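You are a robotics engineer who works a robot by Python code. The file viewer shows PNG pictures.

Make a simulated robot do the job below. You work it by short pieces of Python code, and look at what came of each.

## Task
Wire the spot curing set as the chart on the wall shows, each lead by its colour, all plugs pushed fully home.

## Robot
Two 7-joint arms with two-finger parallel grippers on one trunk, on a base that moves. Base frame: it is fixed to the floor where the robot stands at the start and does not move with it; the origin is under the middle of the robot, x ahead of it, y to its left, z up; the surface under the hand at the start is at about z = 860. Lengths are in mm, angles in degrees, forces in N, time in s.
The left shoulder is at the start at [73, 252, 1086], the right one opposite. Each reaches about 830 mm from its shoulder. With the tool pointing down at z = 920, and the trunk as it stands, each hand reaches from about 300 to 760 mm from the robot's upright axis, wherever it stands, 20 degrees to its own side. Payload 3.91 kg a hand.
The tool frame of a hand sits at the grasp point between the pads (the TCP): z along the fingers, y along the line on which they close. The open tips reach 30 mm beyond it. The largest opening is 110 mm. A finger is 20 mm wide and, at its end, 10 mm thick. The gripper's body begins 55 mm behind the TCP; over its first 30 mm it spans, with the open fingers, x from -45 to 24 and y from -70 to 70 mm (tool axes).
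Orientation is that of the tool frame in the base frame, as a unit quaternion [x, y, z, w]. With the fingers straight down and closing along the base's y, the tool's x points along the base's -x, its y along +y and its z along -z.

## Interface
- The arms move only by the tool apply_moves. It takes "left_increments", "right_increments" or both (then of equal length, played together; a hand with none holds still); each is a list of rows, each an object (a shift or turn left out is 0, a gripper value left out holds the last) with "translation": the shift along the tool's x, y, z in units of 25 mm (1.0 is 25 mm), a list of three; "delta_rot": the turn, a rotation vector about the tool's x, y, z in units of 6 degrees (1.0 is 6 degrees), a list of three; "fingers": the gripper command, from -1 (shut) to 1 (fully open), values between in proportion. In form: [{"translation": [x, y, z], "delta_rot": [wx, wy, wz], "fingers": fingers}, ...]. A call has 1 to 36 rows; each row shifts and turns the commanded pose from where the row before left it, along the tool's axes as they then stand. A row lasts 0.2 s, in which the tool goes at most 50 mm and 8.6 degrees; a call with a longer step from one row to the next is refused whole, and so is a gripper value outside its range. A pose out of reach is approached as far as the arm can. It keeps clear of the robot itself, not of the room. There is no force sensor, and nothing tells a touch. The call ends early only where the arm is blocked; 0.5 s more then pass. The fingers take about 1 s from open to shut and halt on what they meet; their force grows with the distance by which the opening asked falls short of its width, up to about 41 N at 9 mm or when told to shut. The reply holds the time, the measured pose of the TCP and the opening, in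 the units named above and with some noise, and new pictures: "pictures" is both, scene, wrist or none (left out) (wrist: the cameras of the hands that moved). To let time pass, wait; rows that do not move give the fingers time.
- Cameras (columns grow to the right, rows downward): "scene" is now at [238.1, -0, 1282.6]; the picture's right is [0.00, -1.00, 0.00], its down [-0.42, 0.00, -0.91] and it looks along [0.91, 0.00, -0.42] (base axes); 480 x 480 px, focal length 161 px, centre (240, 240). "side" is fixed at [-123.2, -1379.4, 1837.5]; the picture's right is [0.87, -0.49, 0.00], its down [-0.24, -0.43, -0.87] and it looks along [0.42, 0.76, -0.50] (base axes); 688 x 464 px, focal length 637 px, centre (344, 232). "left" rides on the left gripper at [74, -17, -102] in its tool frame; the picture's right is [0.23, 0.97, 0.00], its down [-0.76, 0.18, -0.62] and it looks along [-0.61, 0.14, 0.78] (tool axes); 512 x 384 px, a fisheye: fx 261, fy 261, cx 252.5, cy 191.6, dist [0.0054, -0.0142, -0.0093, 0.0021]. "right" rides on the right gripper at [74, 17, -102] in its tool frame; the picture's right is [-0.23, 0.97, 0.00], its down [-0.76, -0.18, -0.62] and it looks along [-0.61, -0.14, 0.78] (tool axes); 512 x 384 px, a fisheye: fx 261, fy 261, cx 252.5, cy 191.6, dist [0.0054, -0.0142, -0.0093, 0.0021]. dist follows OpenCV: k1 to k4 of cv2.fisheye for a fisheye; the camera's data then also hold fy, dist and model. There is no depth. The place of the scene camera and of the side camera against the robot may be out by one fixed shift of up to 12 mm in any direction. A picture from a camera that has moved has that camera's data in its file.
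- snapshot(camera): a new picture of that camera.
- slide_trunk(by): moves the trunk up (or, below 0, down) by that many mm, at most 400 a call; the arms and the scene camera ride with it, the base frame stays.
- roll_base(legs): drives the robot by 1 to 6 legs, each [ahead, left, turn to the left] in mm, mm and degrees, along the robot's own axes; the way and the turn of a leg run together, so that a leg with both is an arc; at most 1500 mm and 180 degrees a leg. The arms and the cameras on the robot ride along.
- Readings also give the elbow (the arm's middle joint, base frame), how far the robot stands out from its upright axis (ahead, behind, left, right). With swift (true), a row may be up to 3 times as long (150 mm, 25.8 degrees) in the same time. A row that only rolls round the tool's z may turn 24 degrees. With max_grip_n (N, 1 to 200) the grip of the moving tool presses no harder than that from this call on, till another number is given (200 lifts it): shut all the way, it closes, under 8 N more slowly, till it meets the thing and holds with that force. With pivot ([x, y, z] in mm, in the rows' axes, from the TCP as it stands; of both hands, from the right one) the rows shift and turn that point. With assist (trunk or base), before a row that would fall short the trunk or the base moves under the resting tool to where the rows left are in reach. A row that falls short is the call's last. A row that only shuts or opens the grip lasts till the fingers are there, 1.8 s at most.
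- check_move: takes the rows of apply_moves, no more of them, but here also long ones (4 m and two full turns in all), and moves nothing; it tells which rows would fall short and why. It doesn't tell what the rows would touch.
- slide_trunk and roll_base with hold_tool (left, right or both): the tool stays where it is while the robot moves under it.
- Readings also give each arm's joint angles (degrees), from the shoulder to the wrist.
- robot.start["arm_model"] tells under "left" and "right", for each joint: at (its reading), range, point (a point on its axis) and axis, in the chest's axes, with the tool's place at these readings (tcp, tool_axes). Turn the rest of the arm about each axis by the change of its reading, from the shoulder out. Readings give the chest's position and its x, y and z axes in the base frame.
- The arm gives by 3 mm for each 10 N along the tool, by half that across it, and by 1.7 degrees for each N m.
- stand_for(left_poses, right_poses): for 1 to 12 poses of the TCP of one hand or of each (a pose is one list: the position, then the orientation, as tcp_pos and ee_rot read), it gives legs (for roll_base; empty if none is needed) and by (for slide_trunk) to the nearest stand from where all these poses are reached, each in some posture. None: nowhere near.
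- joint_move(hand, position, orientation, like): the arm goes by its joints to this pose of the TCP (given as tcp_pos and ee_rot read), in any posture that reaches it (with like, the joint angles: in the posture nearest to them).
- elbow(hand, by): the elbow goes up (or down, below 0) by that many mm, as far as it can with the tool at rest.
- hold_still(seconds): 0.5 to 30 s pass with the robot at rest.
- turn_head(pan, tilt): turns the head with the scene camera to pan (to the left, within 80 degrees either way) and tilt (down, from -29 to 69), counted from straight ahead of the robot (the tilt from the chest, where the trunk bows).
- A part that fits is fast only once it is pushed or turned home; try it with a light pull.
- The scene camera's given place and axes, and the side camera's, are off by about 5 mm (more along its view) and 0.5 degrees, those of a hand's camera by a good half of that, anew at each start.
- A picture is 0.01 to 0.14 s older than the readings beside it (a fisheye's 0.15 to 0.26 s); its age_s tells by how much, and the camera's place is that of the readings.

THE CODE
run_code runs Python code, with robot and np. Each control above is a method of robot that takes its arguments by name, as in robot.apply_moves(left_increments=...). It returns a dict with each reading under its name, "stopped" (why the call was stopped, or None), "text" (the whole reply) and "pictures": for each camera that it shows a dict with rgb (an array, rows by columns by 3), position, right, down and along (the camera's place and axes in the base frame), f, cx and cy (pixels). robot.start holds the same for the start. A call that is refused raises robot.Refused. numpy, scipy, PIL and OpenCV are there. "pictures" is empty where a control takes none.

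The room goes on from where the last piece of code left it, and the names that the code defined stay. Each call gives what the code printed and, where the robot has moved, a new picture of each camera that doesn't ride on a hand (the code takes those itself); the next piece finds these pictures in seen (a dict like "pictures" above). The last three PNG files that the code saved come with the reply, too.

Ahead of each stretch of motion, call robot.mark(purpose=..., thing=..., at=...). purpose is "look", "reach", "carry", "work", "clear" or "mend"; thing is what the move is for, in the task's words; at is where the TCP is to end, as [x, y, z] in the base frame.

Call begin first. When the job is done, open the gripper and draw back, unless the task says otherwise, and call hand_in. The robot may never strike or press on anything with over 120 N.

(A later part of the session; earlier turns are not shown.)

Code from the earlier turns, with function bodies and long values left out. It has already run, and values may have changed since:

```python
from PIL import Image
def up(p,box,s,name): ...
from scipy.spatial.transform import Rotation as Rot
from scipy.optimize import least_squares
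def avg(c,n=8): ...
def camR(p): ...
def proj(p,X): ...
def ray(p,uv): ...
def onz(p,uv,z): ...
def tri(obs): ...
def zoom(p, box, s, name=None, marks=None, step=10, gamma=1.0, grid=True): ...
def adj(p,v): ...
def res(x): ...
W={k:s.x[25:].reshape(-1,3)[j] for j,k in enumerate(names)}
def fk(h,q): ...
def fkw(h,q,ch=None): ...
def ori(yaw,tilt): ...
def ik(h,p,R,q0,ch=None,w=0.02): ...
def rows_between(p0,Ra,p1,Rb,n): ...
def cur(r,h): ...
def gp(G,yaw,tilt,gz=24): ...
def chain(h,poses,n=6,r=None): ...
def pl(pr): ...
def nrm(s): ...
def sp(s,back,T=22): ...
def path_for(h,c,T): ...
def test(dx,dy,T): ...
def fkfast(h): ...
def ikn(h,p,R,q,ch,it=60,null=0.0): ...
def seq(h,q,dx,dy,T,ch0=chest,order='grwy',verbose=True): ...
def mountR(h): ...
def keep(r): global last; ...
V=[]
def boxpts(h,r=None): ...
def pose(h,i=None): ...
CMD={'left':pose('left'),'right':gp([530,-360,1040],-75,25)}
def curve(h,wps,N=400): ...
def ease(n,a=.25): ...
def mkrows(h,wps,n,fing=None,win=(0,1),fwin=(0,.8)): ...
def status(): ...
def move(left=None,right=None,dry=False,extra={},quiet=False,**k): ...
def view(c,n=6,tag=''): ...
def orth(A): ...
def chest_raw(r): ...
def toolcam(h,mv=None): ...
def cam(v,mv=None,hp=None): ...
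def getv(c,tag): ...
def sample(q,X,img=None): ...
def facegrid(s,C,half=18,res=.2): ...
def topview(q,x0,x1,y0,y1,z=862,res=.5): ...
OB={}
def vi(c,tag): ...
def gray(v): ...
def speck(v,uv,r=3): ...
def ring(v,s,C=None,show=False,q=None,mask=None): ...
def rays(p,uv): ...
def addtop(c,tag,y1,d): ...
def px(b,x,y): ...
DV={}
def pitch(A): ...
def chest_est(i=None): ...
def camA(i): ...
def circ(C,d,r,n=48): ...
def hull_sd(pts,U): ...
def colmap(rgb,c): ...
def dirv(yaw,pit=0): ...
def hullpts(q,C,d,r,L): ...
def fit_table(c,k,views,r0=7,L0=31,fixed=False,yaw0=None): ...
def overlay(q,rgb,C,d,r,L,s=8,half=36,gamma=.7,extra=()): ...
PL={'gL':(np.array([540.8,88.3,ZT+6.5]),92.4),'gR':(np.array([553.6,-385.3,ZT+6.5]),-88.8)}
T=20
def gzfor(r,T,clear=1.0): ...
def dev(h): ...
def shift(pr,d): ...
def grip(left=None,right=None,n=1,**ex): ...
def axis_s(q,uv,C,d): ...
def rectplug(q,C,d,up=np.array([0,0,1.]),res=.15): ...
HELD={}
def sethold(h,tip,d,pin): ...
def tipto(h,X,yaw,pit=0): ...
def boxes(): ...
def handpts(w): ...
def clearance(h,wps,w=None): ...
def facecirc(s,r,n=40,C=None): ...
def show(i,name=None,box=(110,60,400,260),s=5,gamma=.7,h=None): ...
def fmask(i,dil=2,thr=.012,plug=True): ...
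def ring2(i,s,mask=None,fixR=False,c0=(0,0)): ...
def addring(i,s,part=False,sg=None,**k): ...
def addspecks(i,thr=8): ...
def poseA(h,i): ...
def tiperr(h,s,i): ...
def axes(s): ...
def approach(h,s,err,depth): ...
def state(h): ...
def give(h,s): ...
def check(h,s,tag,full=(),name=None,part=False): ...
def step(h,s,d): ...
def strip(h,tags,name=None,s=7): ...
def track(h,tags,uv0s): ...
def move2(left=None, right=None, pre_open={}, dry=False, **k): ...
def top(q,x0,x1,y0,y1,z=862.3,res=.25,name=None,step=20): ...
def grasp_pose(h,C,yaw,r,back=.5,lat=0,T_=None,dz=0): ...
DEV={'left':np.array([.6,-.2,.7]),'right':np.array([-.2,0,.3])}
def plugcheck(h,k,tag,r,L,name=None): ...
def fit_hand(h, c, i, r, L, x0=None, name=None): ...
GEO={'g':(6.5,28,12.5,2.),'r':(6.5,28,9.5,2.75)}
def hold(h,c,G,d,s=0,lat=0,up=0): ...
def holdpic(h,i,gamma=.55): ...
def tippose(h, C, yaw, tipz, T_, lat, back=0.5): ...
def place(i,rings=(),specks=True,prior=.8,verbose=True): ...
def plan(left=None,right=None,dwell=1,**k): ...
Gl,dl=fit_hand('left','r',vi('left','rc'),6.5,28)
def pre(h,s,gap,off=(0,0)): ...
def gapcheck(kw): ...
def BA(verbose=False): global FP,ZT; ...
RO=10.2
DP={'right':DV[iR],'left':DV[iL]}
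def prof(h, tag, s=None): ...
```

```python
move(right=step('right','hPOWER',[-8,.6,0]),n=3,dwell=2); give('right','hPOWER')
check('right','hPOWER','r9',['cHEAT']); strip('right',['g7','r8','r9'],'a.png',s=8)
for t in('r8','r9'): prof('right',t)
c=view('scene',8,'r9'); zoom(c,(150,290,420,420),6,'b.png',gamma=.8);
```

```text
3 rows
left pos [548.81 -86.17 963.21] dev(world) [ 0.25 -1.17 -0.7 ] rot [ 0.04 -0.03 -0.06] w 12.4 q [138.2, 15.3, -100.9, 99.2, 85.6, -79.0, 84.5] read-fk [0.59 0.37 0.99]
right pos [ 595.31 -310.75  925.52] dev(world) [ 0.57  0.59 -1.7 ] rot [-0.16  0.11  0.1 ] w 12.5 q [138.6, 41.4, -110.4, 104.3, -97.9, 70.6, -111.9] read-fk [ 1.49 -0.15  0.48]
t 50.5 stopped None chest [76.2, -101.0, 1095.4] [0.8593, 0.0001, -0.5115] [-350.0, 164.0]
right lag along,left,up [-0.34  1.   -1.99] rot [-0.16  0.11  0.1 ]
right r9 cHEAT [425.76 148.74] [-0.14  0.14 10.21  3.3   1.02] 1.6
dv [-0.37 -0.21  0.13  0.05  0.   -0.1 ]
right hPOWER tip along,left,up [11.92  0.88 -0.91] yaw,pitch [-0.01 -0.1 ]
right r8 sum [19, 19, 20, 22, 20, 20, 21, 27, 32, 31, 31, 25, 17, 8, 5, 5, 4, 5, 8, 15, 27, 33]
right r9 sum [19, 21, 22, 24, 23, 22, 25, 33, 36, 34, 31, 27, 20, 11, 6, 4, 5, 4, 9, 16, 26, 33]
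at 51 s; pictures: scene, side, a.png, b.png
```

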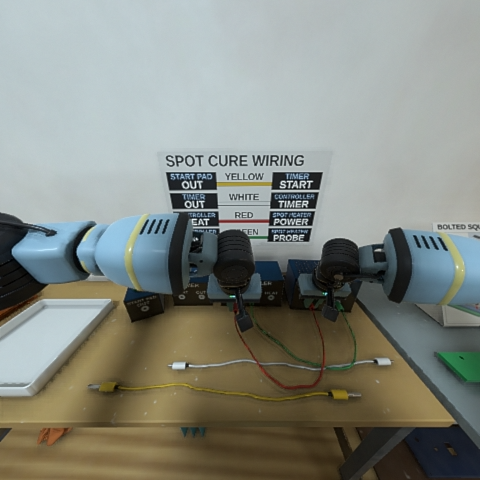

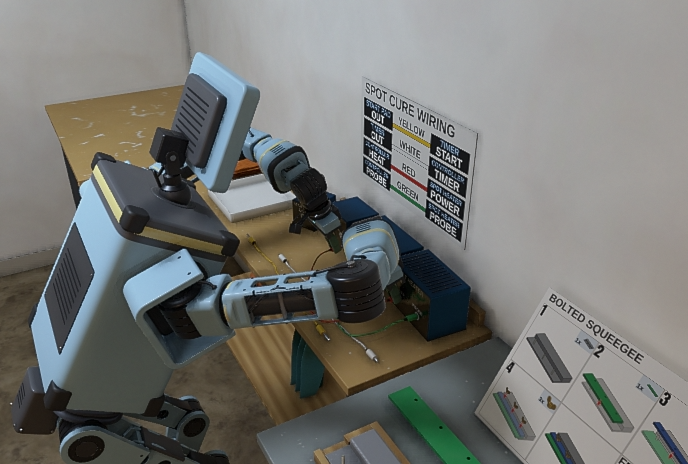

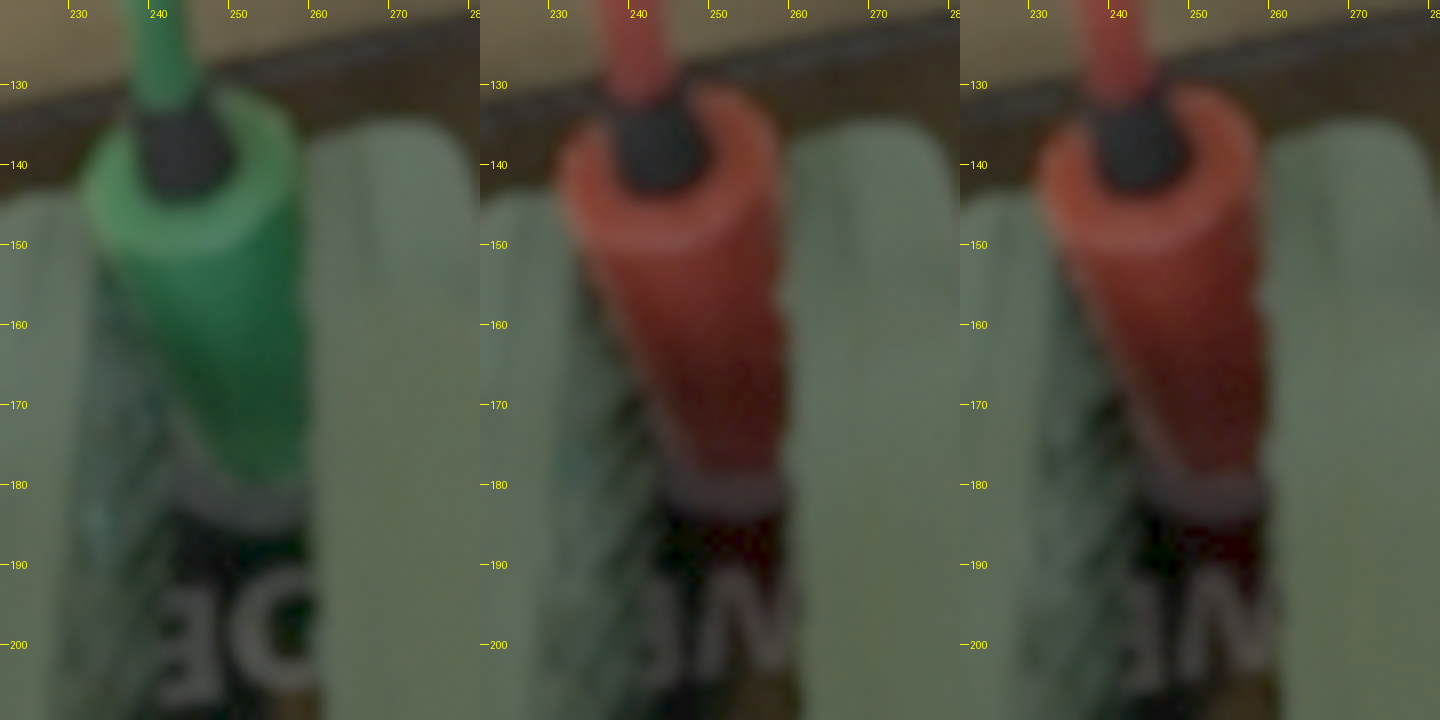

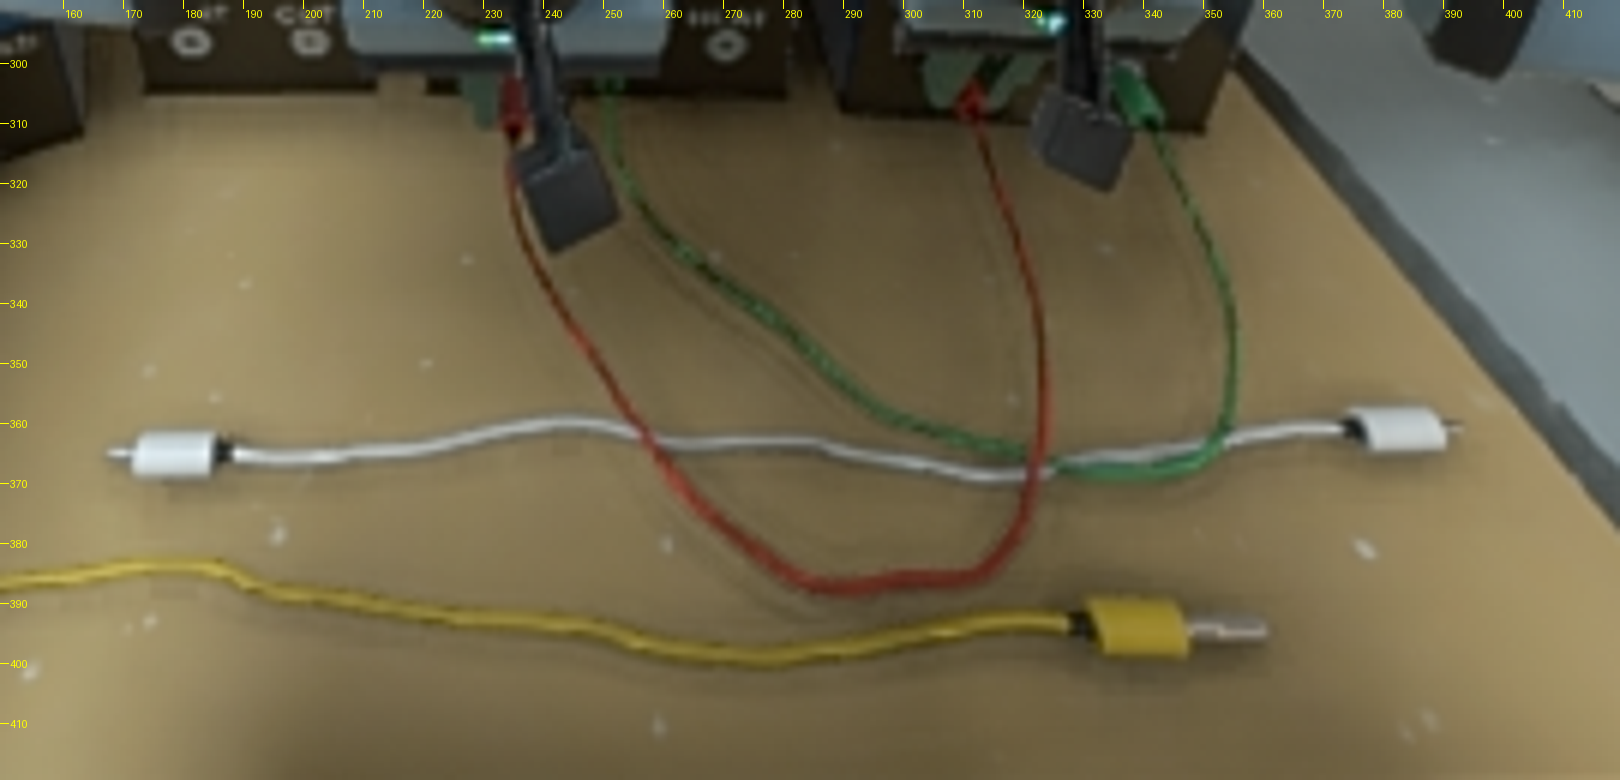

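```python
hold('left','r',Gl,dl,1.3,up=.9)
GEO['w']=(7.5,28,12,1.75); GEO['y']=(7.5,28,29,3.2)
GZ=gzfor(7.5,T)
hr=gp(PL['wR'][0]+[0,10,45],-89.5,T,GZ)
Rw=[shift(CMD['right'],[-12,0,28]),gp([535,-350,945],-32,T,GZ),gp([478,-405,930],-72,T,GZ),hr]
DEV['left']=np.array([.8,-.4,.6])
Lw=[gp([568,-150,930],-.5,T,GZ),pre('left','cHEAT',22,(3,3)),pre('left','cHEAT',13)]
print(clearance('left',Lw),clearance('right',Rw,32))
kw,_,n=plan(left=Lw,right=Rw,wl=(.2,1)); gapcheck(kw)
robot.mark(purpose='clear',thing='red plug in POWER',at=[float(x) for x in Rw[0][0]])
if 'every row' in robot.check_move(**kw)['text']:
    grip(right=32); HELD.pop('right')
    robot.mark(purpose='carry',thing='red plug to CONTROLLER HEAT',at=[float(x) for x in Lw[-1][0]])
    move(left=Lw,right=Rw,wl=(.2,1),dwell=2)
    view('left',8,'rp'); iL=len(V)-1; show(iL,'a.png',box=(20,40,420,260),s=4)
    view('right',8,'wh'); iR=len(V)-1; show(iR,'b.png',box=(0,0,512,260),s=3)
else: print(robot.check_move(**kw)['text'])
```

```text
(28.4, 'c', np.float64(1.0), [-10.0, 10.0, 30.0]) (2.1, 'h', np.float64(0.0), [-10.0, 10.0, 30.0])
[(231, 111), (229, 111), (228, 111), (229, 112), (231, 111), (233, 109), (233, 106), (230, 99), (228, 90), (227, 83), (227, 76), (227, 69), (227, 63), (226, 56), (225, 50), (225, 47), (227, 45), (229, 46), (231, 47), (231, 47)]
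left pos [548.76 -86.22 963.87] dev(world) [ 0.19 -1.22 -0.04] rot [ 0.04 -0.06 -0.07] w 12.4 q [138.2, 15.3, -100.9, 99.2, 85.6, -79.0, 84.5] read-fk [-1.16  0.62 -1.37]
right pos [ 594.72 -311.11  928.2 ] dev(world) [-0.02  0.22  0.99] rot [-0.17  0.09  0.1 ] w 31.5 q [138.8, 41.5, -110.3, 104.4, -97.7, 70.8, -112.0] read-fk [ 0.38  0.31 -0.2 ]
t 51.1 stopped None chest [73.8, -99.8, 1095.7] [0.8596, -0.0001, -0.511] [-350.0, 164.0]
19 rows
left pos [ 584.95 -195.15  925.17] dev(world) [0.37 0.87 1.05] rot [-0.2   0.03 -0.04] w 12.3 q [132.1, -4.6, -101.5, 73.4, 84.7, -76.7, 78.5] read-fk [ 0.35  0.65 -0.27]
right pos [ 463.67 -411.    937.46] dev(world) [-0.4   0.17 -0.27] rot [-0.02  0.3   0.06] w 31.5 q [148.6, 52.3, -117.5, 120.1, -87.0, 95.5, -27.6] read-fk [-0.07  0.2  -0.06]
t 55.5 stopped None chest [76.5, -101.1, 1093.5] [0.8578, 0.0, -0.514] [-350.0, 164.0]
at 56 s; pictures: scene, side, a.png, b.png
```

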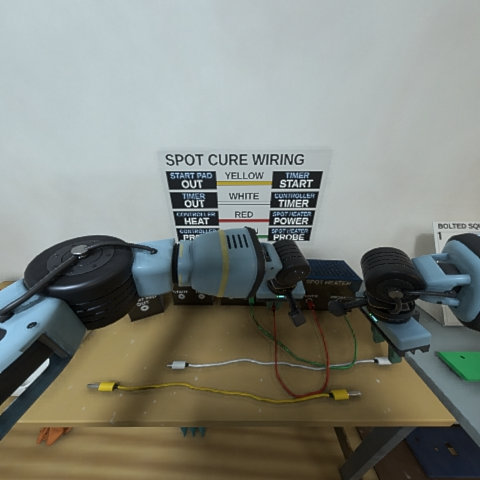

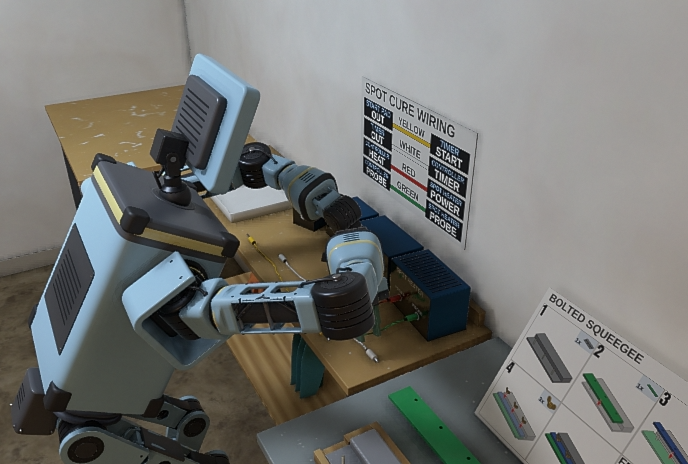

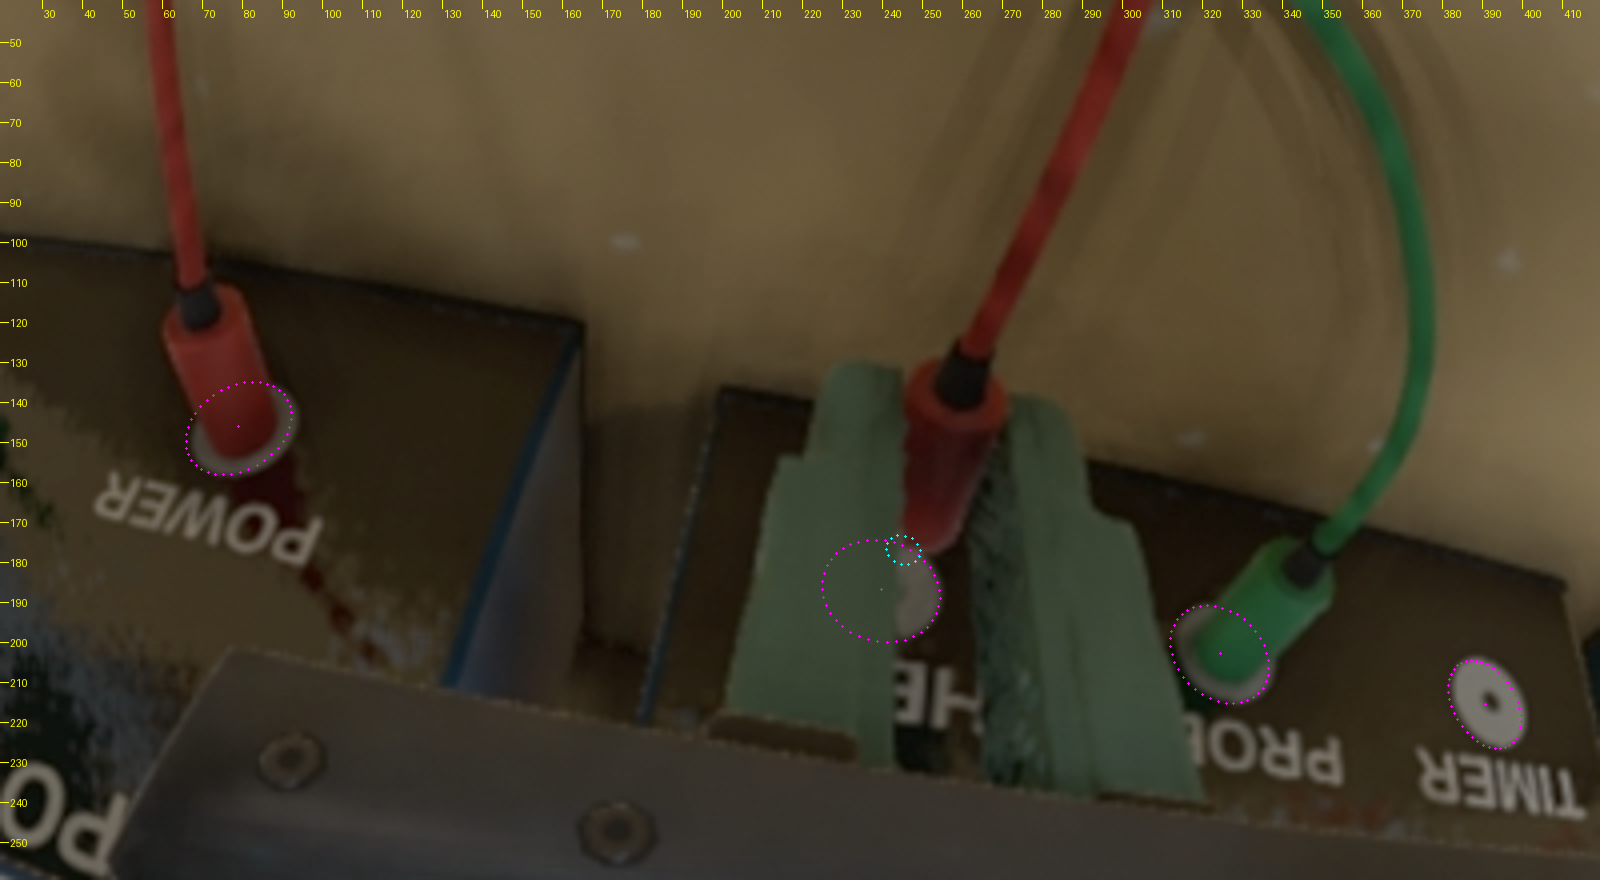

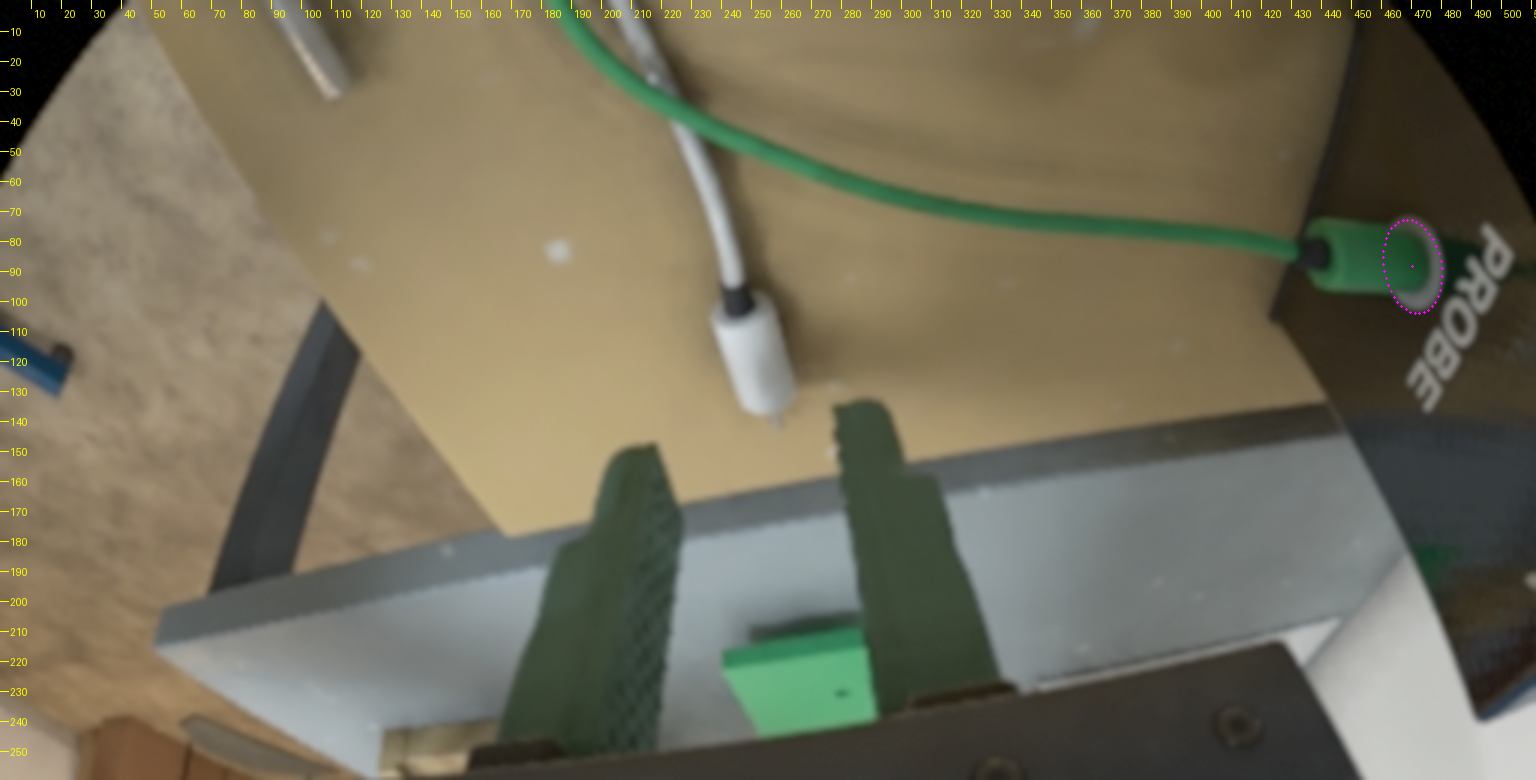

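```python
def place(i,rings=(),parts=(),specks=True,prior=.7):
    h=V[i]['cam']; hp=pose(h,V[i]['i']); DV.pop(i,None)
    for o in [o for o in OB if o[0]==i]: OB.pop(o)
    for k in rings: addring(i,k,sg=.2)
    for k in parts: addring(i,k,True)
    if specks: addspecks(i)
    obs=[(k,o) for (j,k),o in OB.items() if j==i]
    def f(d):
        q=cam(V[i],None,(hp[0]+d[:3],Rot.from_rotvec(np.radians(d[3:])).as_matrix()@hp[1]))
        return np.r_[np.concatenate([(proj(q,W[k])[0]-o[0])/o[1] for k,o in obs]),d/([prior]*3+[.07]*3)]
    s=least_squares(f,np.zeros(6),loss='soft_l1'); DV[i]=s.x; print('dv',s.x,'res',[k for k,_ in obs],s.fun[:-6].round(1))
place(iL,['cTIMER'],['cHEAT','cPROBE']); eL=tiperr('left','cHEAT',iL)
place(iR,[],['hPROBE'])
def seatpic(i,s,r=6.5,gap=0,sc=10,half=30,gamma=.5):
    n=nrm(s); return overlay(camA(i),V[i]['rgb'],W[s]-n*(14+gap),n,r,28,s=sc,half=half,gamma=gamma,extra=[facecirc(s,RO,60)])
Image.fromarray(np.hstack([seatpic(iL,'hPOWER'),seatpic(iL,'cPROBE'),seatpic(iR,'hPROBE')])).save('a.png')
Image.fromarray(holdpic('left',iL)).save('b.png')
```

```text
left rp cTIMER [392.11 215.  ] [-1.46  0.71 10.29  2.37  0.74] 2.1
left rp cHEAT [240.16 186.41] [-0.12  0.48 10.2   3.3   0.81] 1.2
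left rp cPROBE [325.67 202.76] [-0.85  0.31 10.2   2.6   0.71] 1.8
left rp ['s14', 's20', 's21']
dv [ 0.55 -0.43  0.08  0.01 -0.   -0.07] res ['cTIMER', 'cHEAT', 'cPROBE', 's14', 's20', 's21'] [-1.1  0.6  1.7  0.4 -0.2 -0.7 -0.2 -0.4 -0.1 -0.2  0.1 -0.4]
left cHEAT tip along,left,up [-12.91   0.7    0.51] yaw,pitch [-0.1  -0.03]
right wh hPROBE [469.96  86.79] [-0.73  0.72 10.2   2.6   1.17] 1.4
right wh ['s5', 's13']
dv [ 0.51 -0.61  0.11  0.   -0.04 -0.04] res ['hPROBE', 's5', 's13'] [-0.4  1.5 -0.4 -1.8  3.5 -0.1]
at 56 s; pictures: a.png, b.png
```

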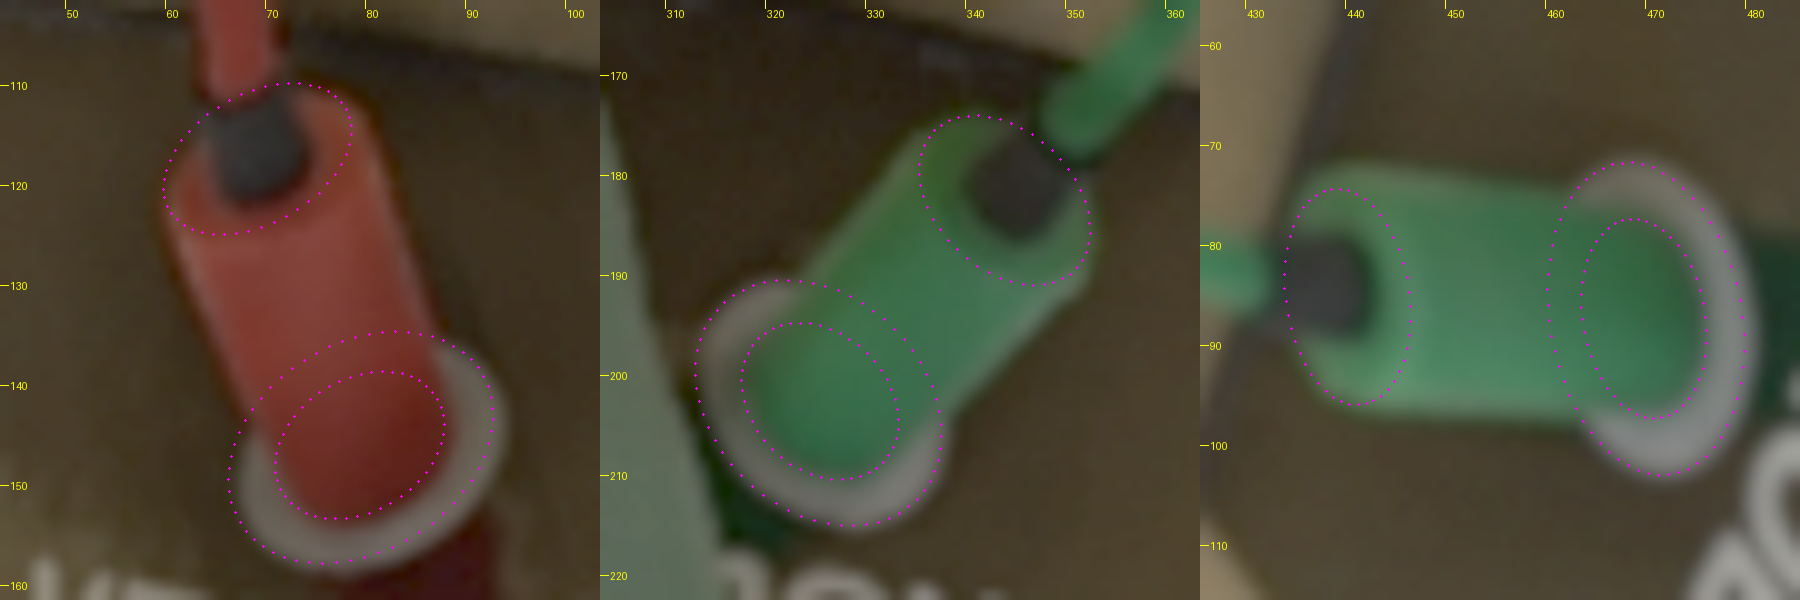

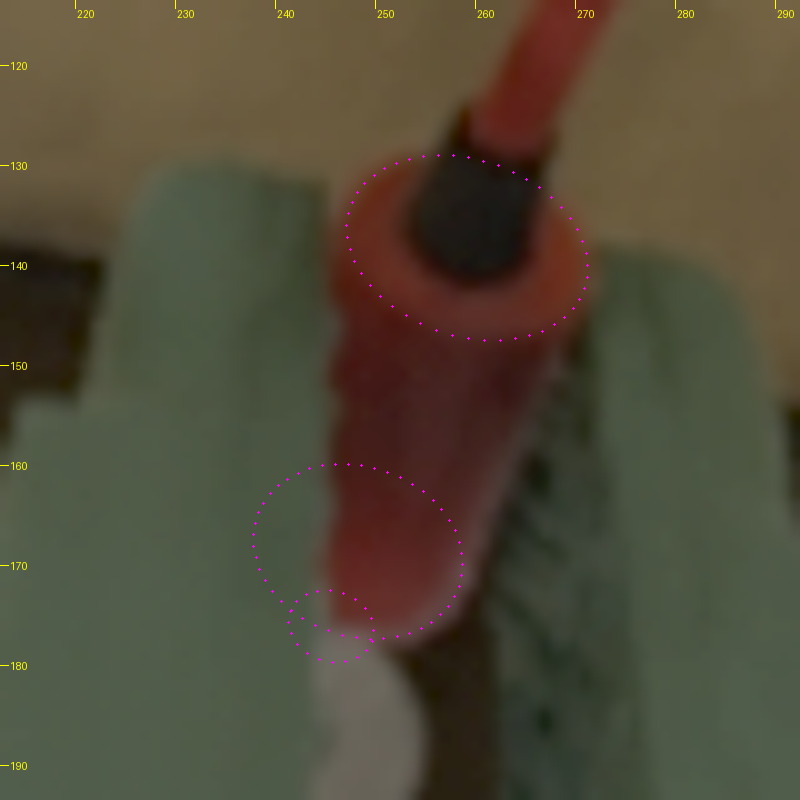

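```python
GEO={'g':(7,28,12.5,2.),'r':(7,28,9.5,2.75),'w':(8,28,12,1.75),'y':(8,28,29,3.2)}
HELD['left']['r']=7
S0={h:state(h) for h in('left','right')}; DP['left']=DV[iL]
Lw=approach('left','cHEAT',eL-[0,.3,0],5)
robot.mark(purpose='work',thing='red plug into CONTROLLER HEAT',at=[float(x) for x in Lw[-1][0]])
move(left=Lw,n=6,dwell=2); give('left','cHEAT')
check('left','cHEAT','r4',['cTIMER'],part=True); strip('left',['rp','r4'],'a.png',s=9);
```

```text
6 rows
left pos [ 601.52 -196.67  925.31] dev(world) [-0.96  0.07  1.7 ] rot [-0.06  0.16 -0.  ] w 12.3 q [131.4, -6.2, -102.2, 68.1, 85.7, -75.9, 74.8] read-fk [ 0.38  0.97 -0.81]
right pos [ 463.85 -410.76  937.9 ] dev(world) [-0.22  0.41  0.17] rot [-0.05  0.16  0.11] w 31.5 q [148.3, 52.2, -117.7, 120.1, -87.3, 95.2, -27.5] read-fk [-0.45  0.26 -0.4 ]
t 57.2 stopped None chest [75.6, -99.6, 1095.6] [0.8593, -0.0001, -0.5114] [-350.0, 164.0]
left lag along,left,up [-1.31 -0.83  0.65] rot [-0.06  0.16 -0.  ]
left r4 cTIMER [404.57 206.88] [-0.34 -0.55 10.23  2.4   0.72] 2.3
left r4 cHEAT [245.66 174.52] [ 0.38 -0.75 10.2   3.3   0.54] 1.4
dv [ 0.3   0.23 -0.82 -0.01  0.01 -0.07]
left cHEAT tip along,left,up [ 3.37  0.2  -0.33] yaw,pitch [-0.07 -0.17]
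at 57 s; pictures: scene, side, a.png
```

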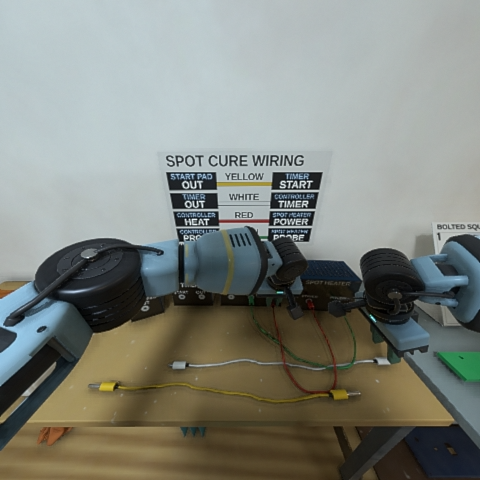

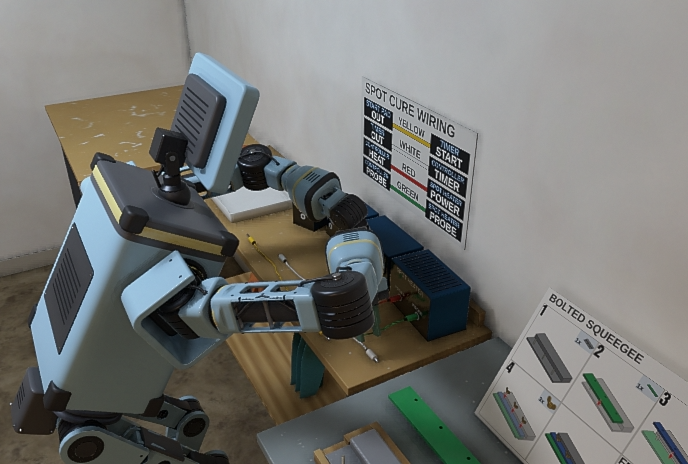

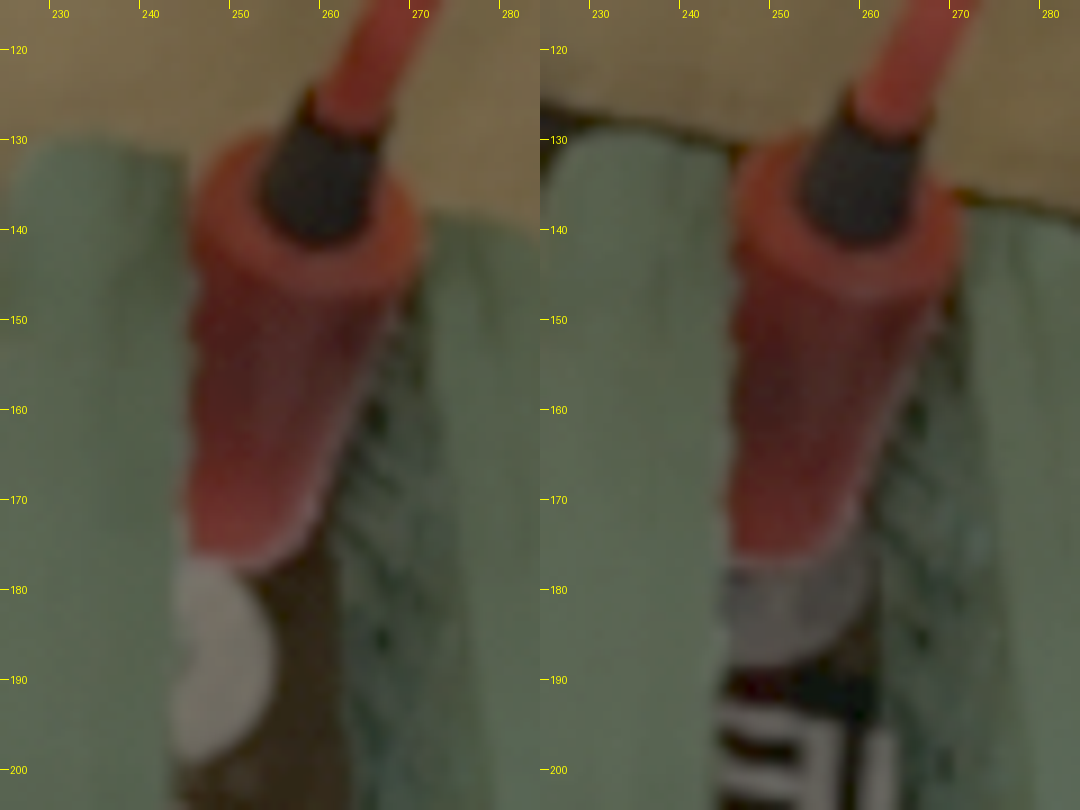

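```python
move(left=step('left','cHEAT',[12.3,0,.2]),n=5,dwell=2); give('left','cHEAT')
check('left','cHEAT','r6',['cTIMER']); strip('left',['g7','r4','r6'],'a.png',s=8)
for t in('g7','r6'): prof('left',t)
```

```text
5 rows
left pos [ 610.25 -197.7   926.53] dev(world) [-4.53 -0.75  2.72] rot [0.2  0.77 0.21] w 12.3 q [130.7, -7.4, -101.8, 64.3, 86.3, -76.5, 72.2] read-fk [-1.25  0.7  -1.93]
right pos [ 463.83 -410.78  939.15] dev(world) [-0.24  0.4   1.43] rot [-0.07  0.1   0.11] w 31.5 q [148.3, 52.2, -117.7, 120.1, -87.3, 95.2, -27.5] read-fk [ 0.17  0.08 -1.05]
t 58.7 stopped None chest [74.8, -101.3, 1095.8] [0.8599, -0.0002, -0.5105] [-350.0, 164.0]
left lag along,left,up [-4.87 -1.7   1.67] rot [0.2  0.77 0.21]
left r6 cTIMER [409.73 201.78] [ 1.67 -2.05 10.13  2.3   0.73] 2.5
dv [-1.05  0.26 -1.   -0.03  0.02  0.01]
left cHEAT tip along,left,up [10.48 -0.4   0.34] yaw,pitch [ 0.22 -0.8 ]
left g7 sum [32, 32, 31, 38, 42, 25, 16, 18, 15, 6, 4, 4, 3, 3, 10, 33, 46, 36, 20, 12, 8, 8]
left r6 sum [40, 44, 44, 42, 46, 57, 49, 42, 42, 42, 20, 7, 5, 5, 15, 47, 66, 48, 18, 5, 6, 25]
at 59 s; pictures: scene, side, a.png
```

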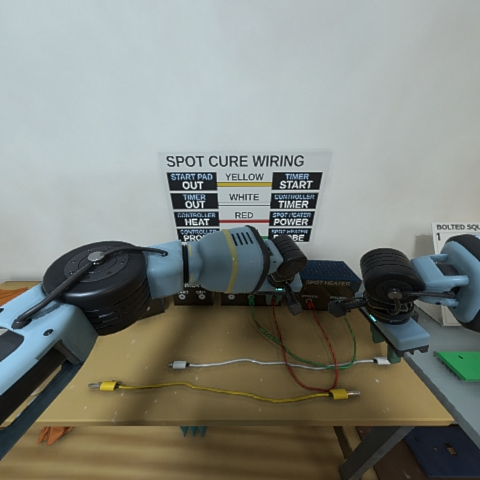

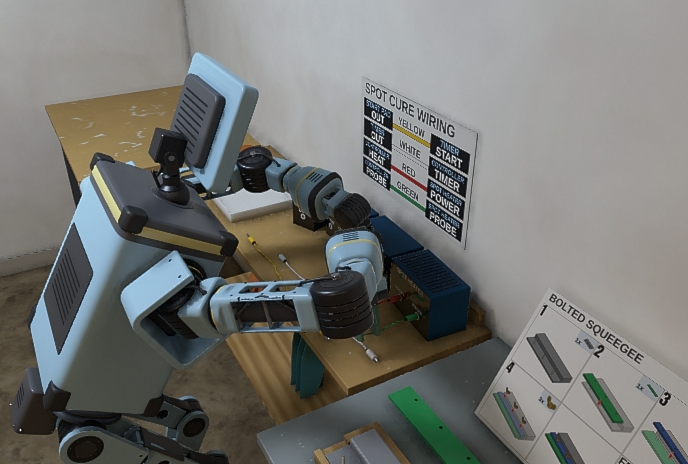

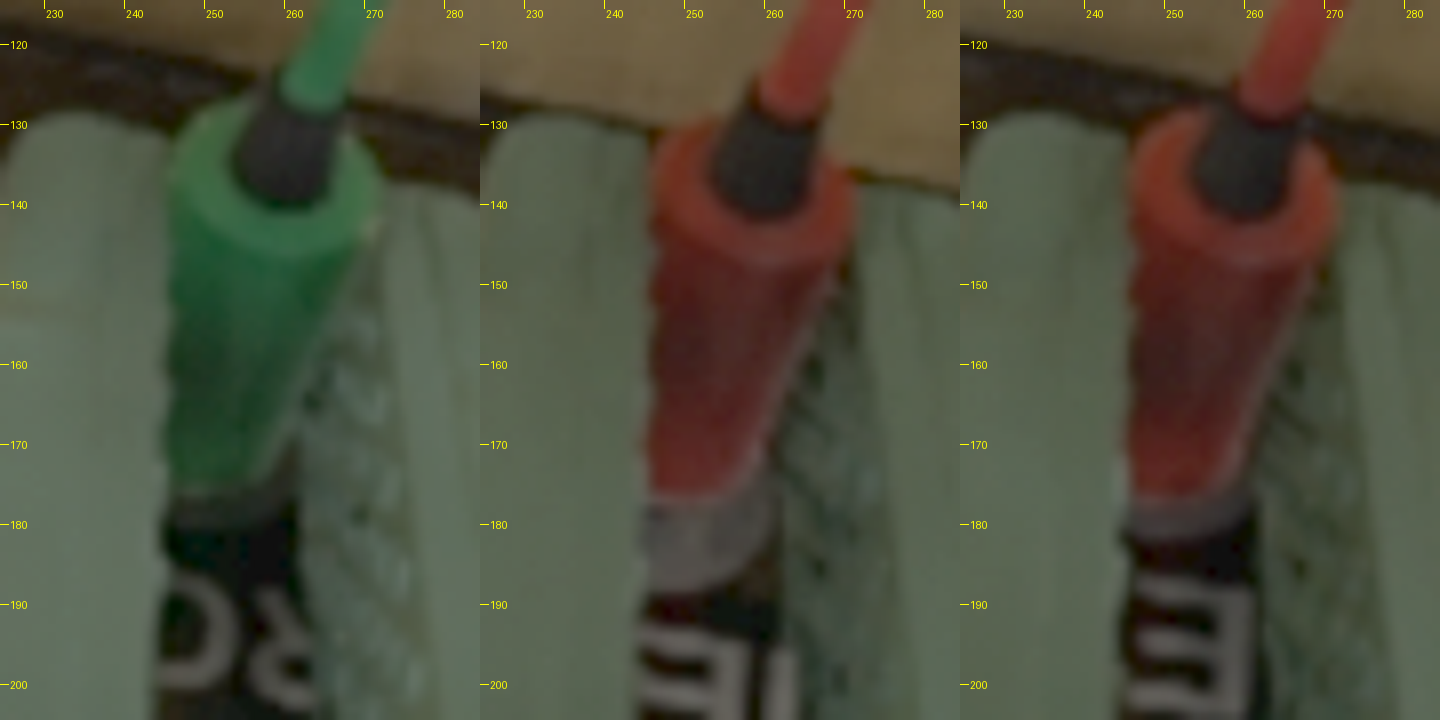

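```python
move(left=step('left','cHEAT',[-8,0,0]),n=3,dwell=1); give('left','cHEAT')
check('left','cHEAT','r7',['cTIMER']); strip('left',['g7','r6','r7'],'a.png',s=8)
for t in('r6','r7'): prof('left',t)
c=view('scene',8,'r7'); zoom(c,(150,290,420,420),6,'b.png',gamma=.8)
_colmap=colmap
def colmap(rgb,c):
    if c=='w': return rgb[...,2].astype(np.float32)/(rgb[...,0].astype(np.float32)+10)
    return _colmap(rgb,c)
ims=[]
for k,j in(('wR',vi('right','wh')),('wL',vi('left','gh')),('wL',vi('left','gc'))):
    W[k]=np.array([464,-431,868.]) if k=='wR' else np.array([455.5,41,868.]); C,yaw,r,L=fit_table('w',k,[j],8,28); print(k,C,yaw,r,L); C,yaw,r,L=fit_table('w',k,[j],8,28,fixed=True); print(k,C,yaw,r,L)
    PL[k]=(C,yaw); ims.append(overlay(camA(j),V[j]['rgb'],C,dirv(yaw),r,L,s=7))
Image.fromarray(np.hstack(ims)).save('c.png')
```

```text
3 rows
left pos [ 607.91 -197.27  924.3 ] dev(world) [ 1.13 -0.45  0.49] rot [-0.15 -0.2   0.02] w 12.3 q [130.9, -6.6, -101.9, 66.5, 85.1, -75.8, 73.8] read-fk [ 0.89  0.27 -0.1 ]
right pos [ 463.82 -410.76  937.03] dev(world) [-0.25  0.41 -0.69] rot [-0.04  0.2   0.11] w 31.5 q [148.3, 52.2, -117.7, 120.1, -87.3, 95.2, -27.5] read-fk [-0.02 -0.74  0.97]
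t 59.6 stopped None chest [76.1, -99.9, 1094.8] [0.859, -0.0001, -0.512] [-350.0, 164.0]
left lag along,left,up [ 0.78 -1.31 -0.56] rot [-0.15 -0.2   0.02]
left r7 cTIMER [410.5  202.03] [-1.13  1.61 10.33  2.37  0.72] 2.4
dv [ 0.72 -0.11  0.79  0.04 -0.01 -0.07]
left cHEAT tip along,left,up [10.35 -0.62  0.49] yaw,pitch [-0.05  0.21]
left r6 sum [40, 44, 44, 42, 46, 57, 49, 42, 42, 42, 20, 7, 5, 5, 15, 47, 66, 48, 18, 5, 6, 25]
left r7 sum [38, 41, 41, 41, 45, 55, 46, 38, 40, 39, 19, 6, 6, 4, 11, 44, 70, 63, 26, 5, 4, 23]
wR [ 464.73 -432.3   867.01] -88.7395835316695 6.9793337500738195 25.960147404453267
wR [ 464.76 -431.54  867.12] -88.74456564573795 7.086289938532193 27.9990809282673
wL [451.12  45.35 864.62] 90.16017940125906 4.584356465173121 26.775588475634528
wL [451.6   44.22 864.98] 90.37674195117563 4.945946182453073 27.999980207681084
wL [447.62  47.01 863.92] 90.09740789316292 3.8904484511770834 27.497954646349182
wL [448.03  46.31 864.16] 90.36113291900108 4.123829971342614 28.000003921579815
at 60 s; pictures: scene, side, a.png, b.png, c.png
```

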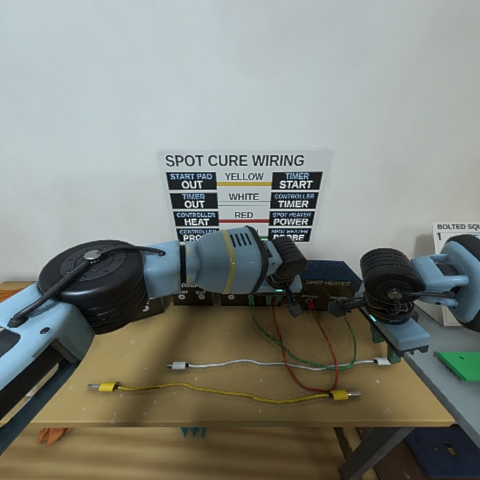

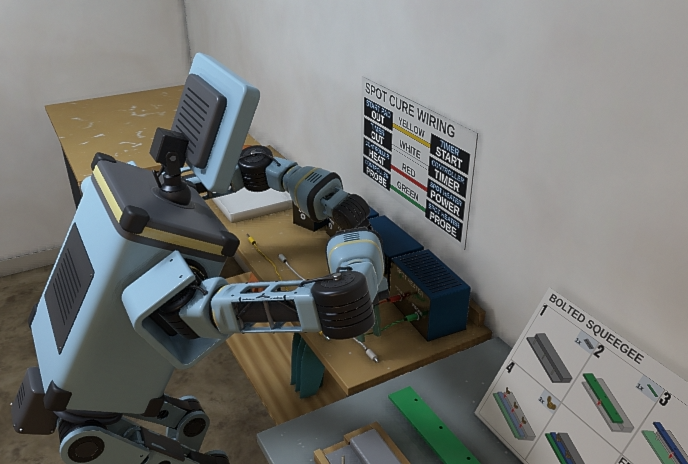

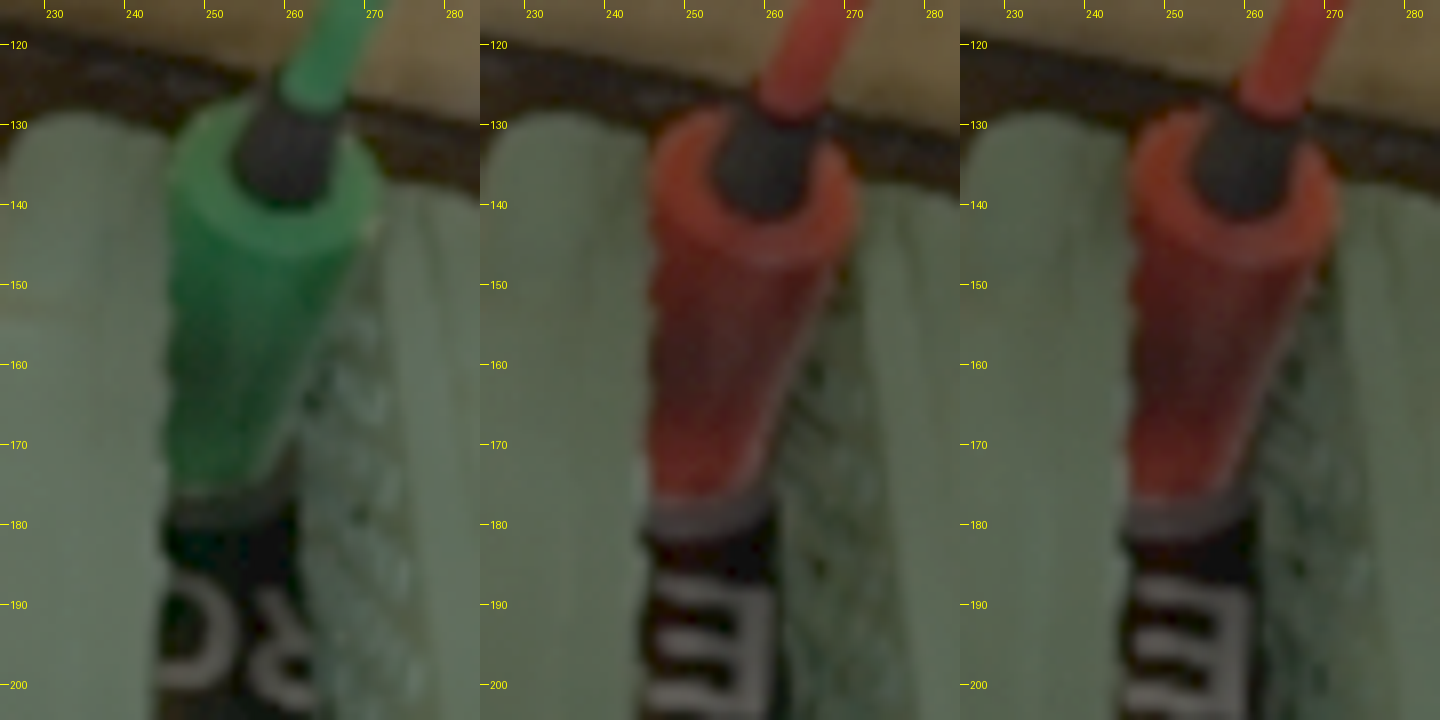

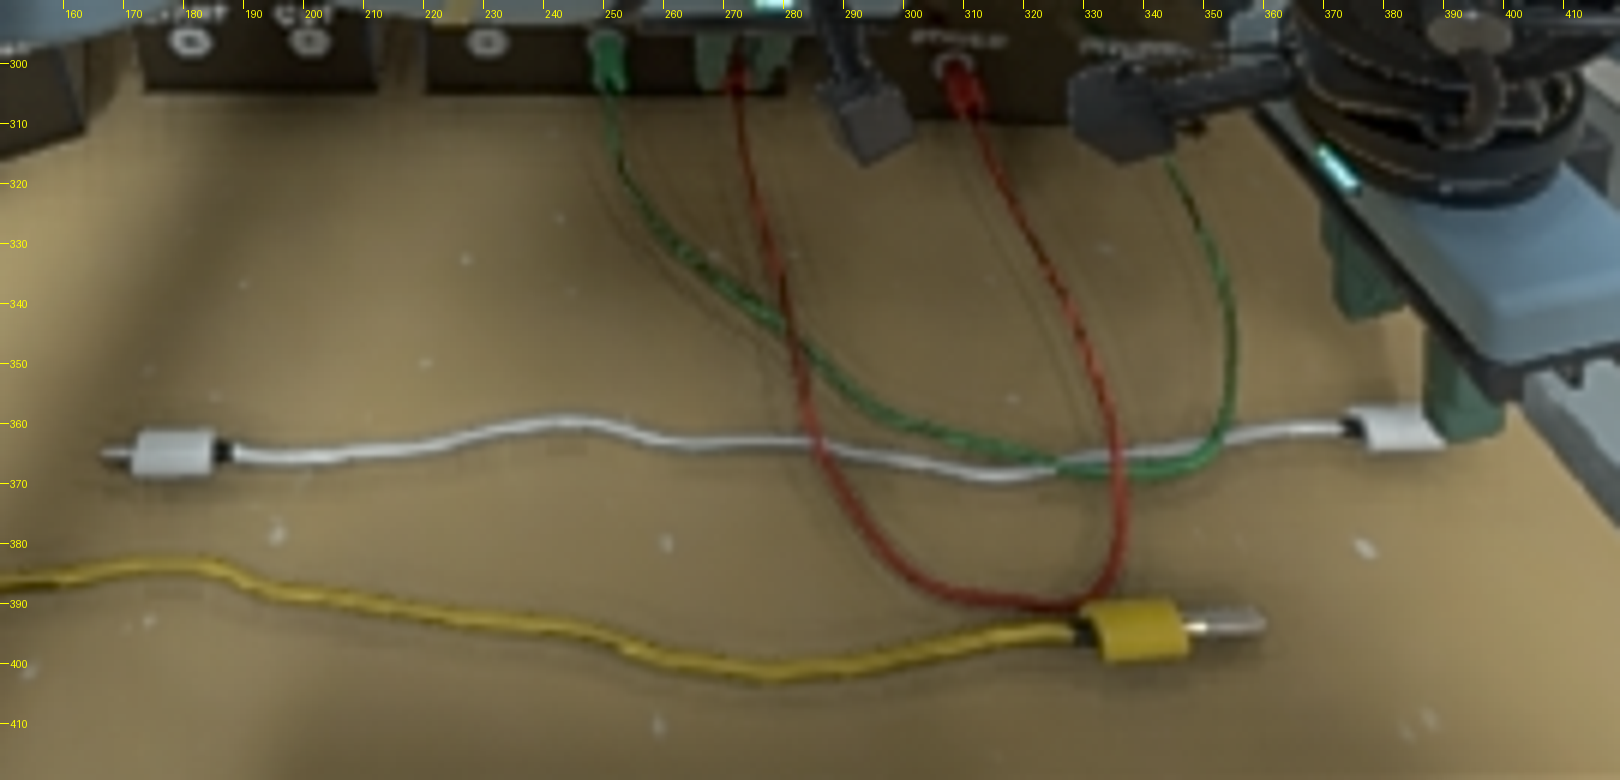

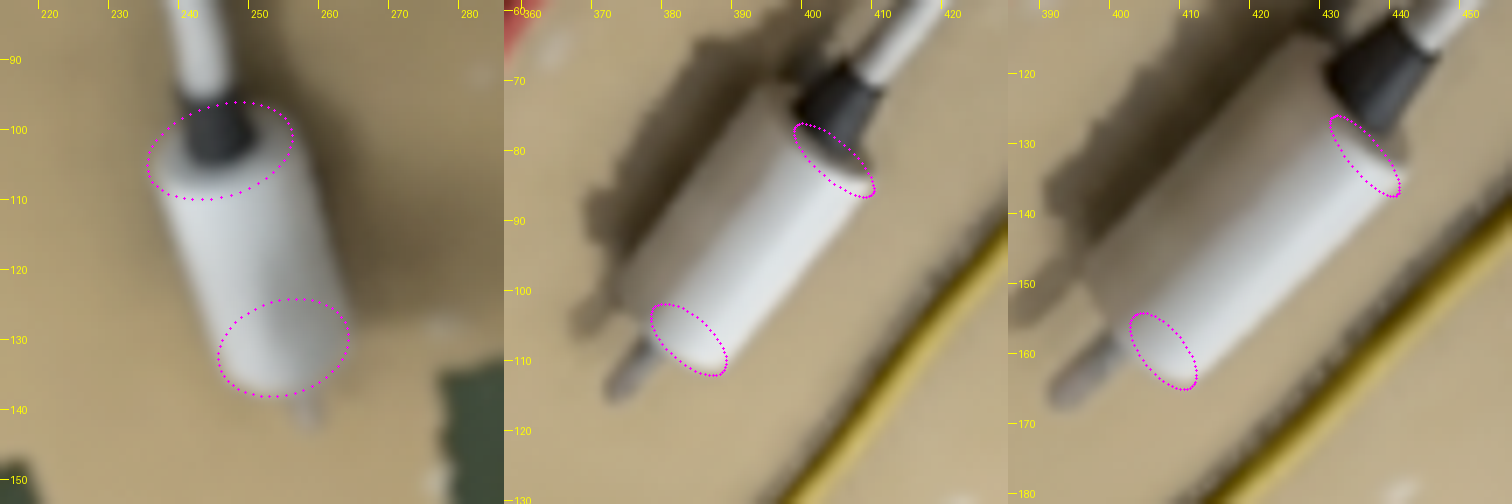

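```python
for j,tip,boot in((vi('left','gh'),(372.9,115.6),(409.1,68.8)),(vi('left','gc'),(391.9,167.5),(443.2,115.2))):
    print(onz(camA(j),tip,868),onz(camA(j),boot,868))
q1,q2=camA(vi('left','gh')),camA(vi('left','gc'))
print(tri([(q1,np.array((372.9,115.6))),(q2,np.array((391.9,167.5)))]),tri([(q1,np.array((409.1,68.8))),(q2,np.array((443.2,115.2)))]))
PL['wL']=(np.array([455.5,41,868.]),90.3); PL['wR']=(np.array([464.5,-431.3,868.]),-88.7)
Image.fromarray(np.vstack([rectplug(camA(vi('left','gc')),PL['wL'][0],dirv(90.3)),rectplug(camA(vi('left','start')),PL['wL'][0],dirv(90.3)),rectplug(camA(vi('right','wh')),PL['wR'][0],dirv(-88.7)),rectplug(camA(vi('right','stand')),PL['wR'][0],dirv(-88.7))])).resize((1068,1496)).save('a.png')
GZ=gzfor(8,T)
hl=gp(PL['wL'][0]+[0,-8,40],90,T,GZ)
Lw=[shift(CMD['left'],[-12,0,28]),gp([540,-140,945],25,T,GZ),gp([470,-10,935],68,T,GZ),hl]
gl=grasp_pose('left',*PL['wL'],8); gr=grasp_pose('right',*PL['wR'],8)
hold('left','w',np.array([0,0,GZ]),dl); hold('right','w',np.array([0,0,GZ]),dl); HELDw=dict(HELD); hold('left','r',Gl,dl,1.3,up=.9); HELD.pop('right')
seqL=Lw+[gl,gp([440,36,895],88,T,GZ),gp([380,30,915],80,T,GZ),gp([420,28,960],50,T,GZ),gp([540,25,915],5,T,GZ),gp([622,25,900],0,T,GZ)]
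seqR=[CMD['right']]*4+[gr,gp([450,-428,895],-88,T,GZ),gp([380,-420,915],-80,T,GZ),gp([400,-370,975],-50,T,GZ),gp([520,-210,960],-5,T,GZ),gp([540,-205,950],0,T,GZ)]
def chain2(h,poses,n=3):
    p,R=CMD[h]; rows=[]
    for p1,R1 in poses: rows+=rows_between(p,R,p1,R1,n); p,R=p1,R1
    return rows
print(robot.check_move(left_increments=chain2('left',seqL),right_increments=chain2('right',seqR))['text'])
```

```text
[456.57  67.48 868.  ] [457.58  18.27 868.  ]
[457.1   67.61 868.  ] [458.1   19.05 868.  ]
(array([455.47,  68.86, 866.52]), [array([-0.12,  0.14]), array([ 0.15, -0.17])]) (array([455.82,  19.66, 865.79]), [array([-0.18,  0.47]), array([ 0.25, -0.58])])
every row is in reach
at 60 s; pictures: scene, side, a.png
```

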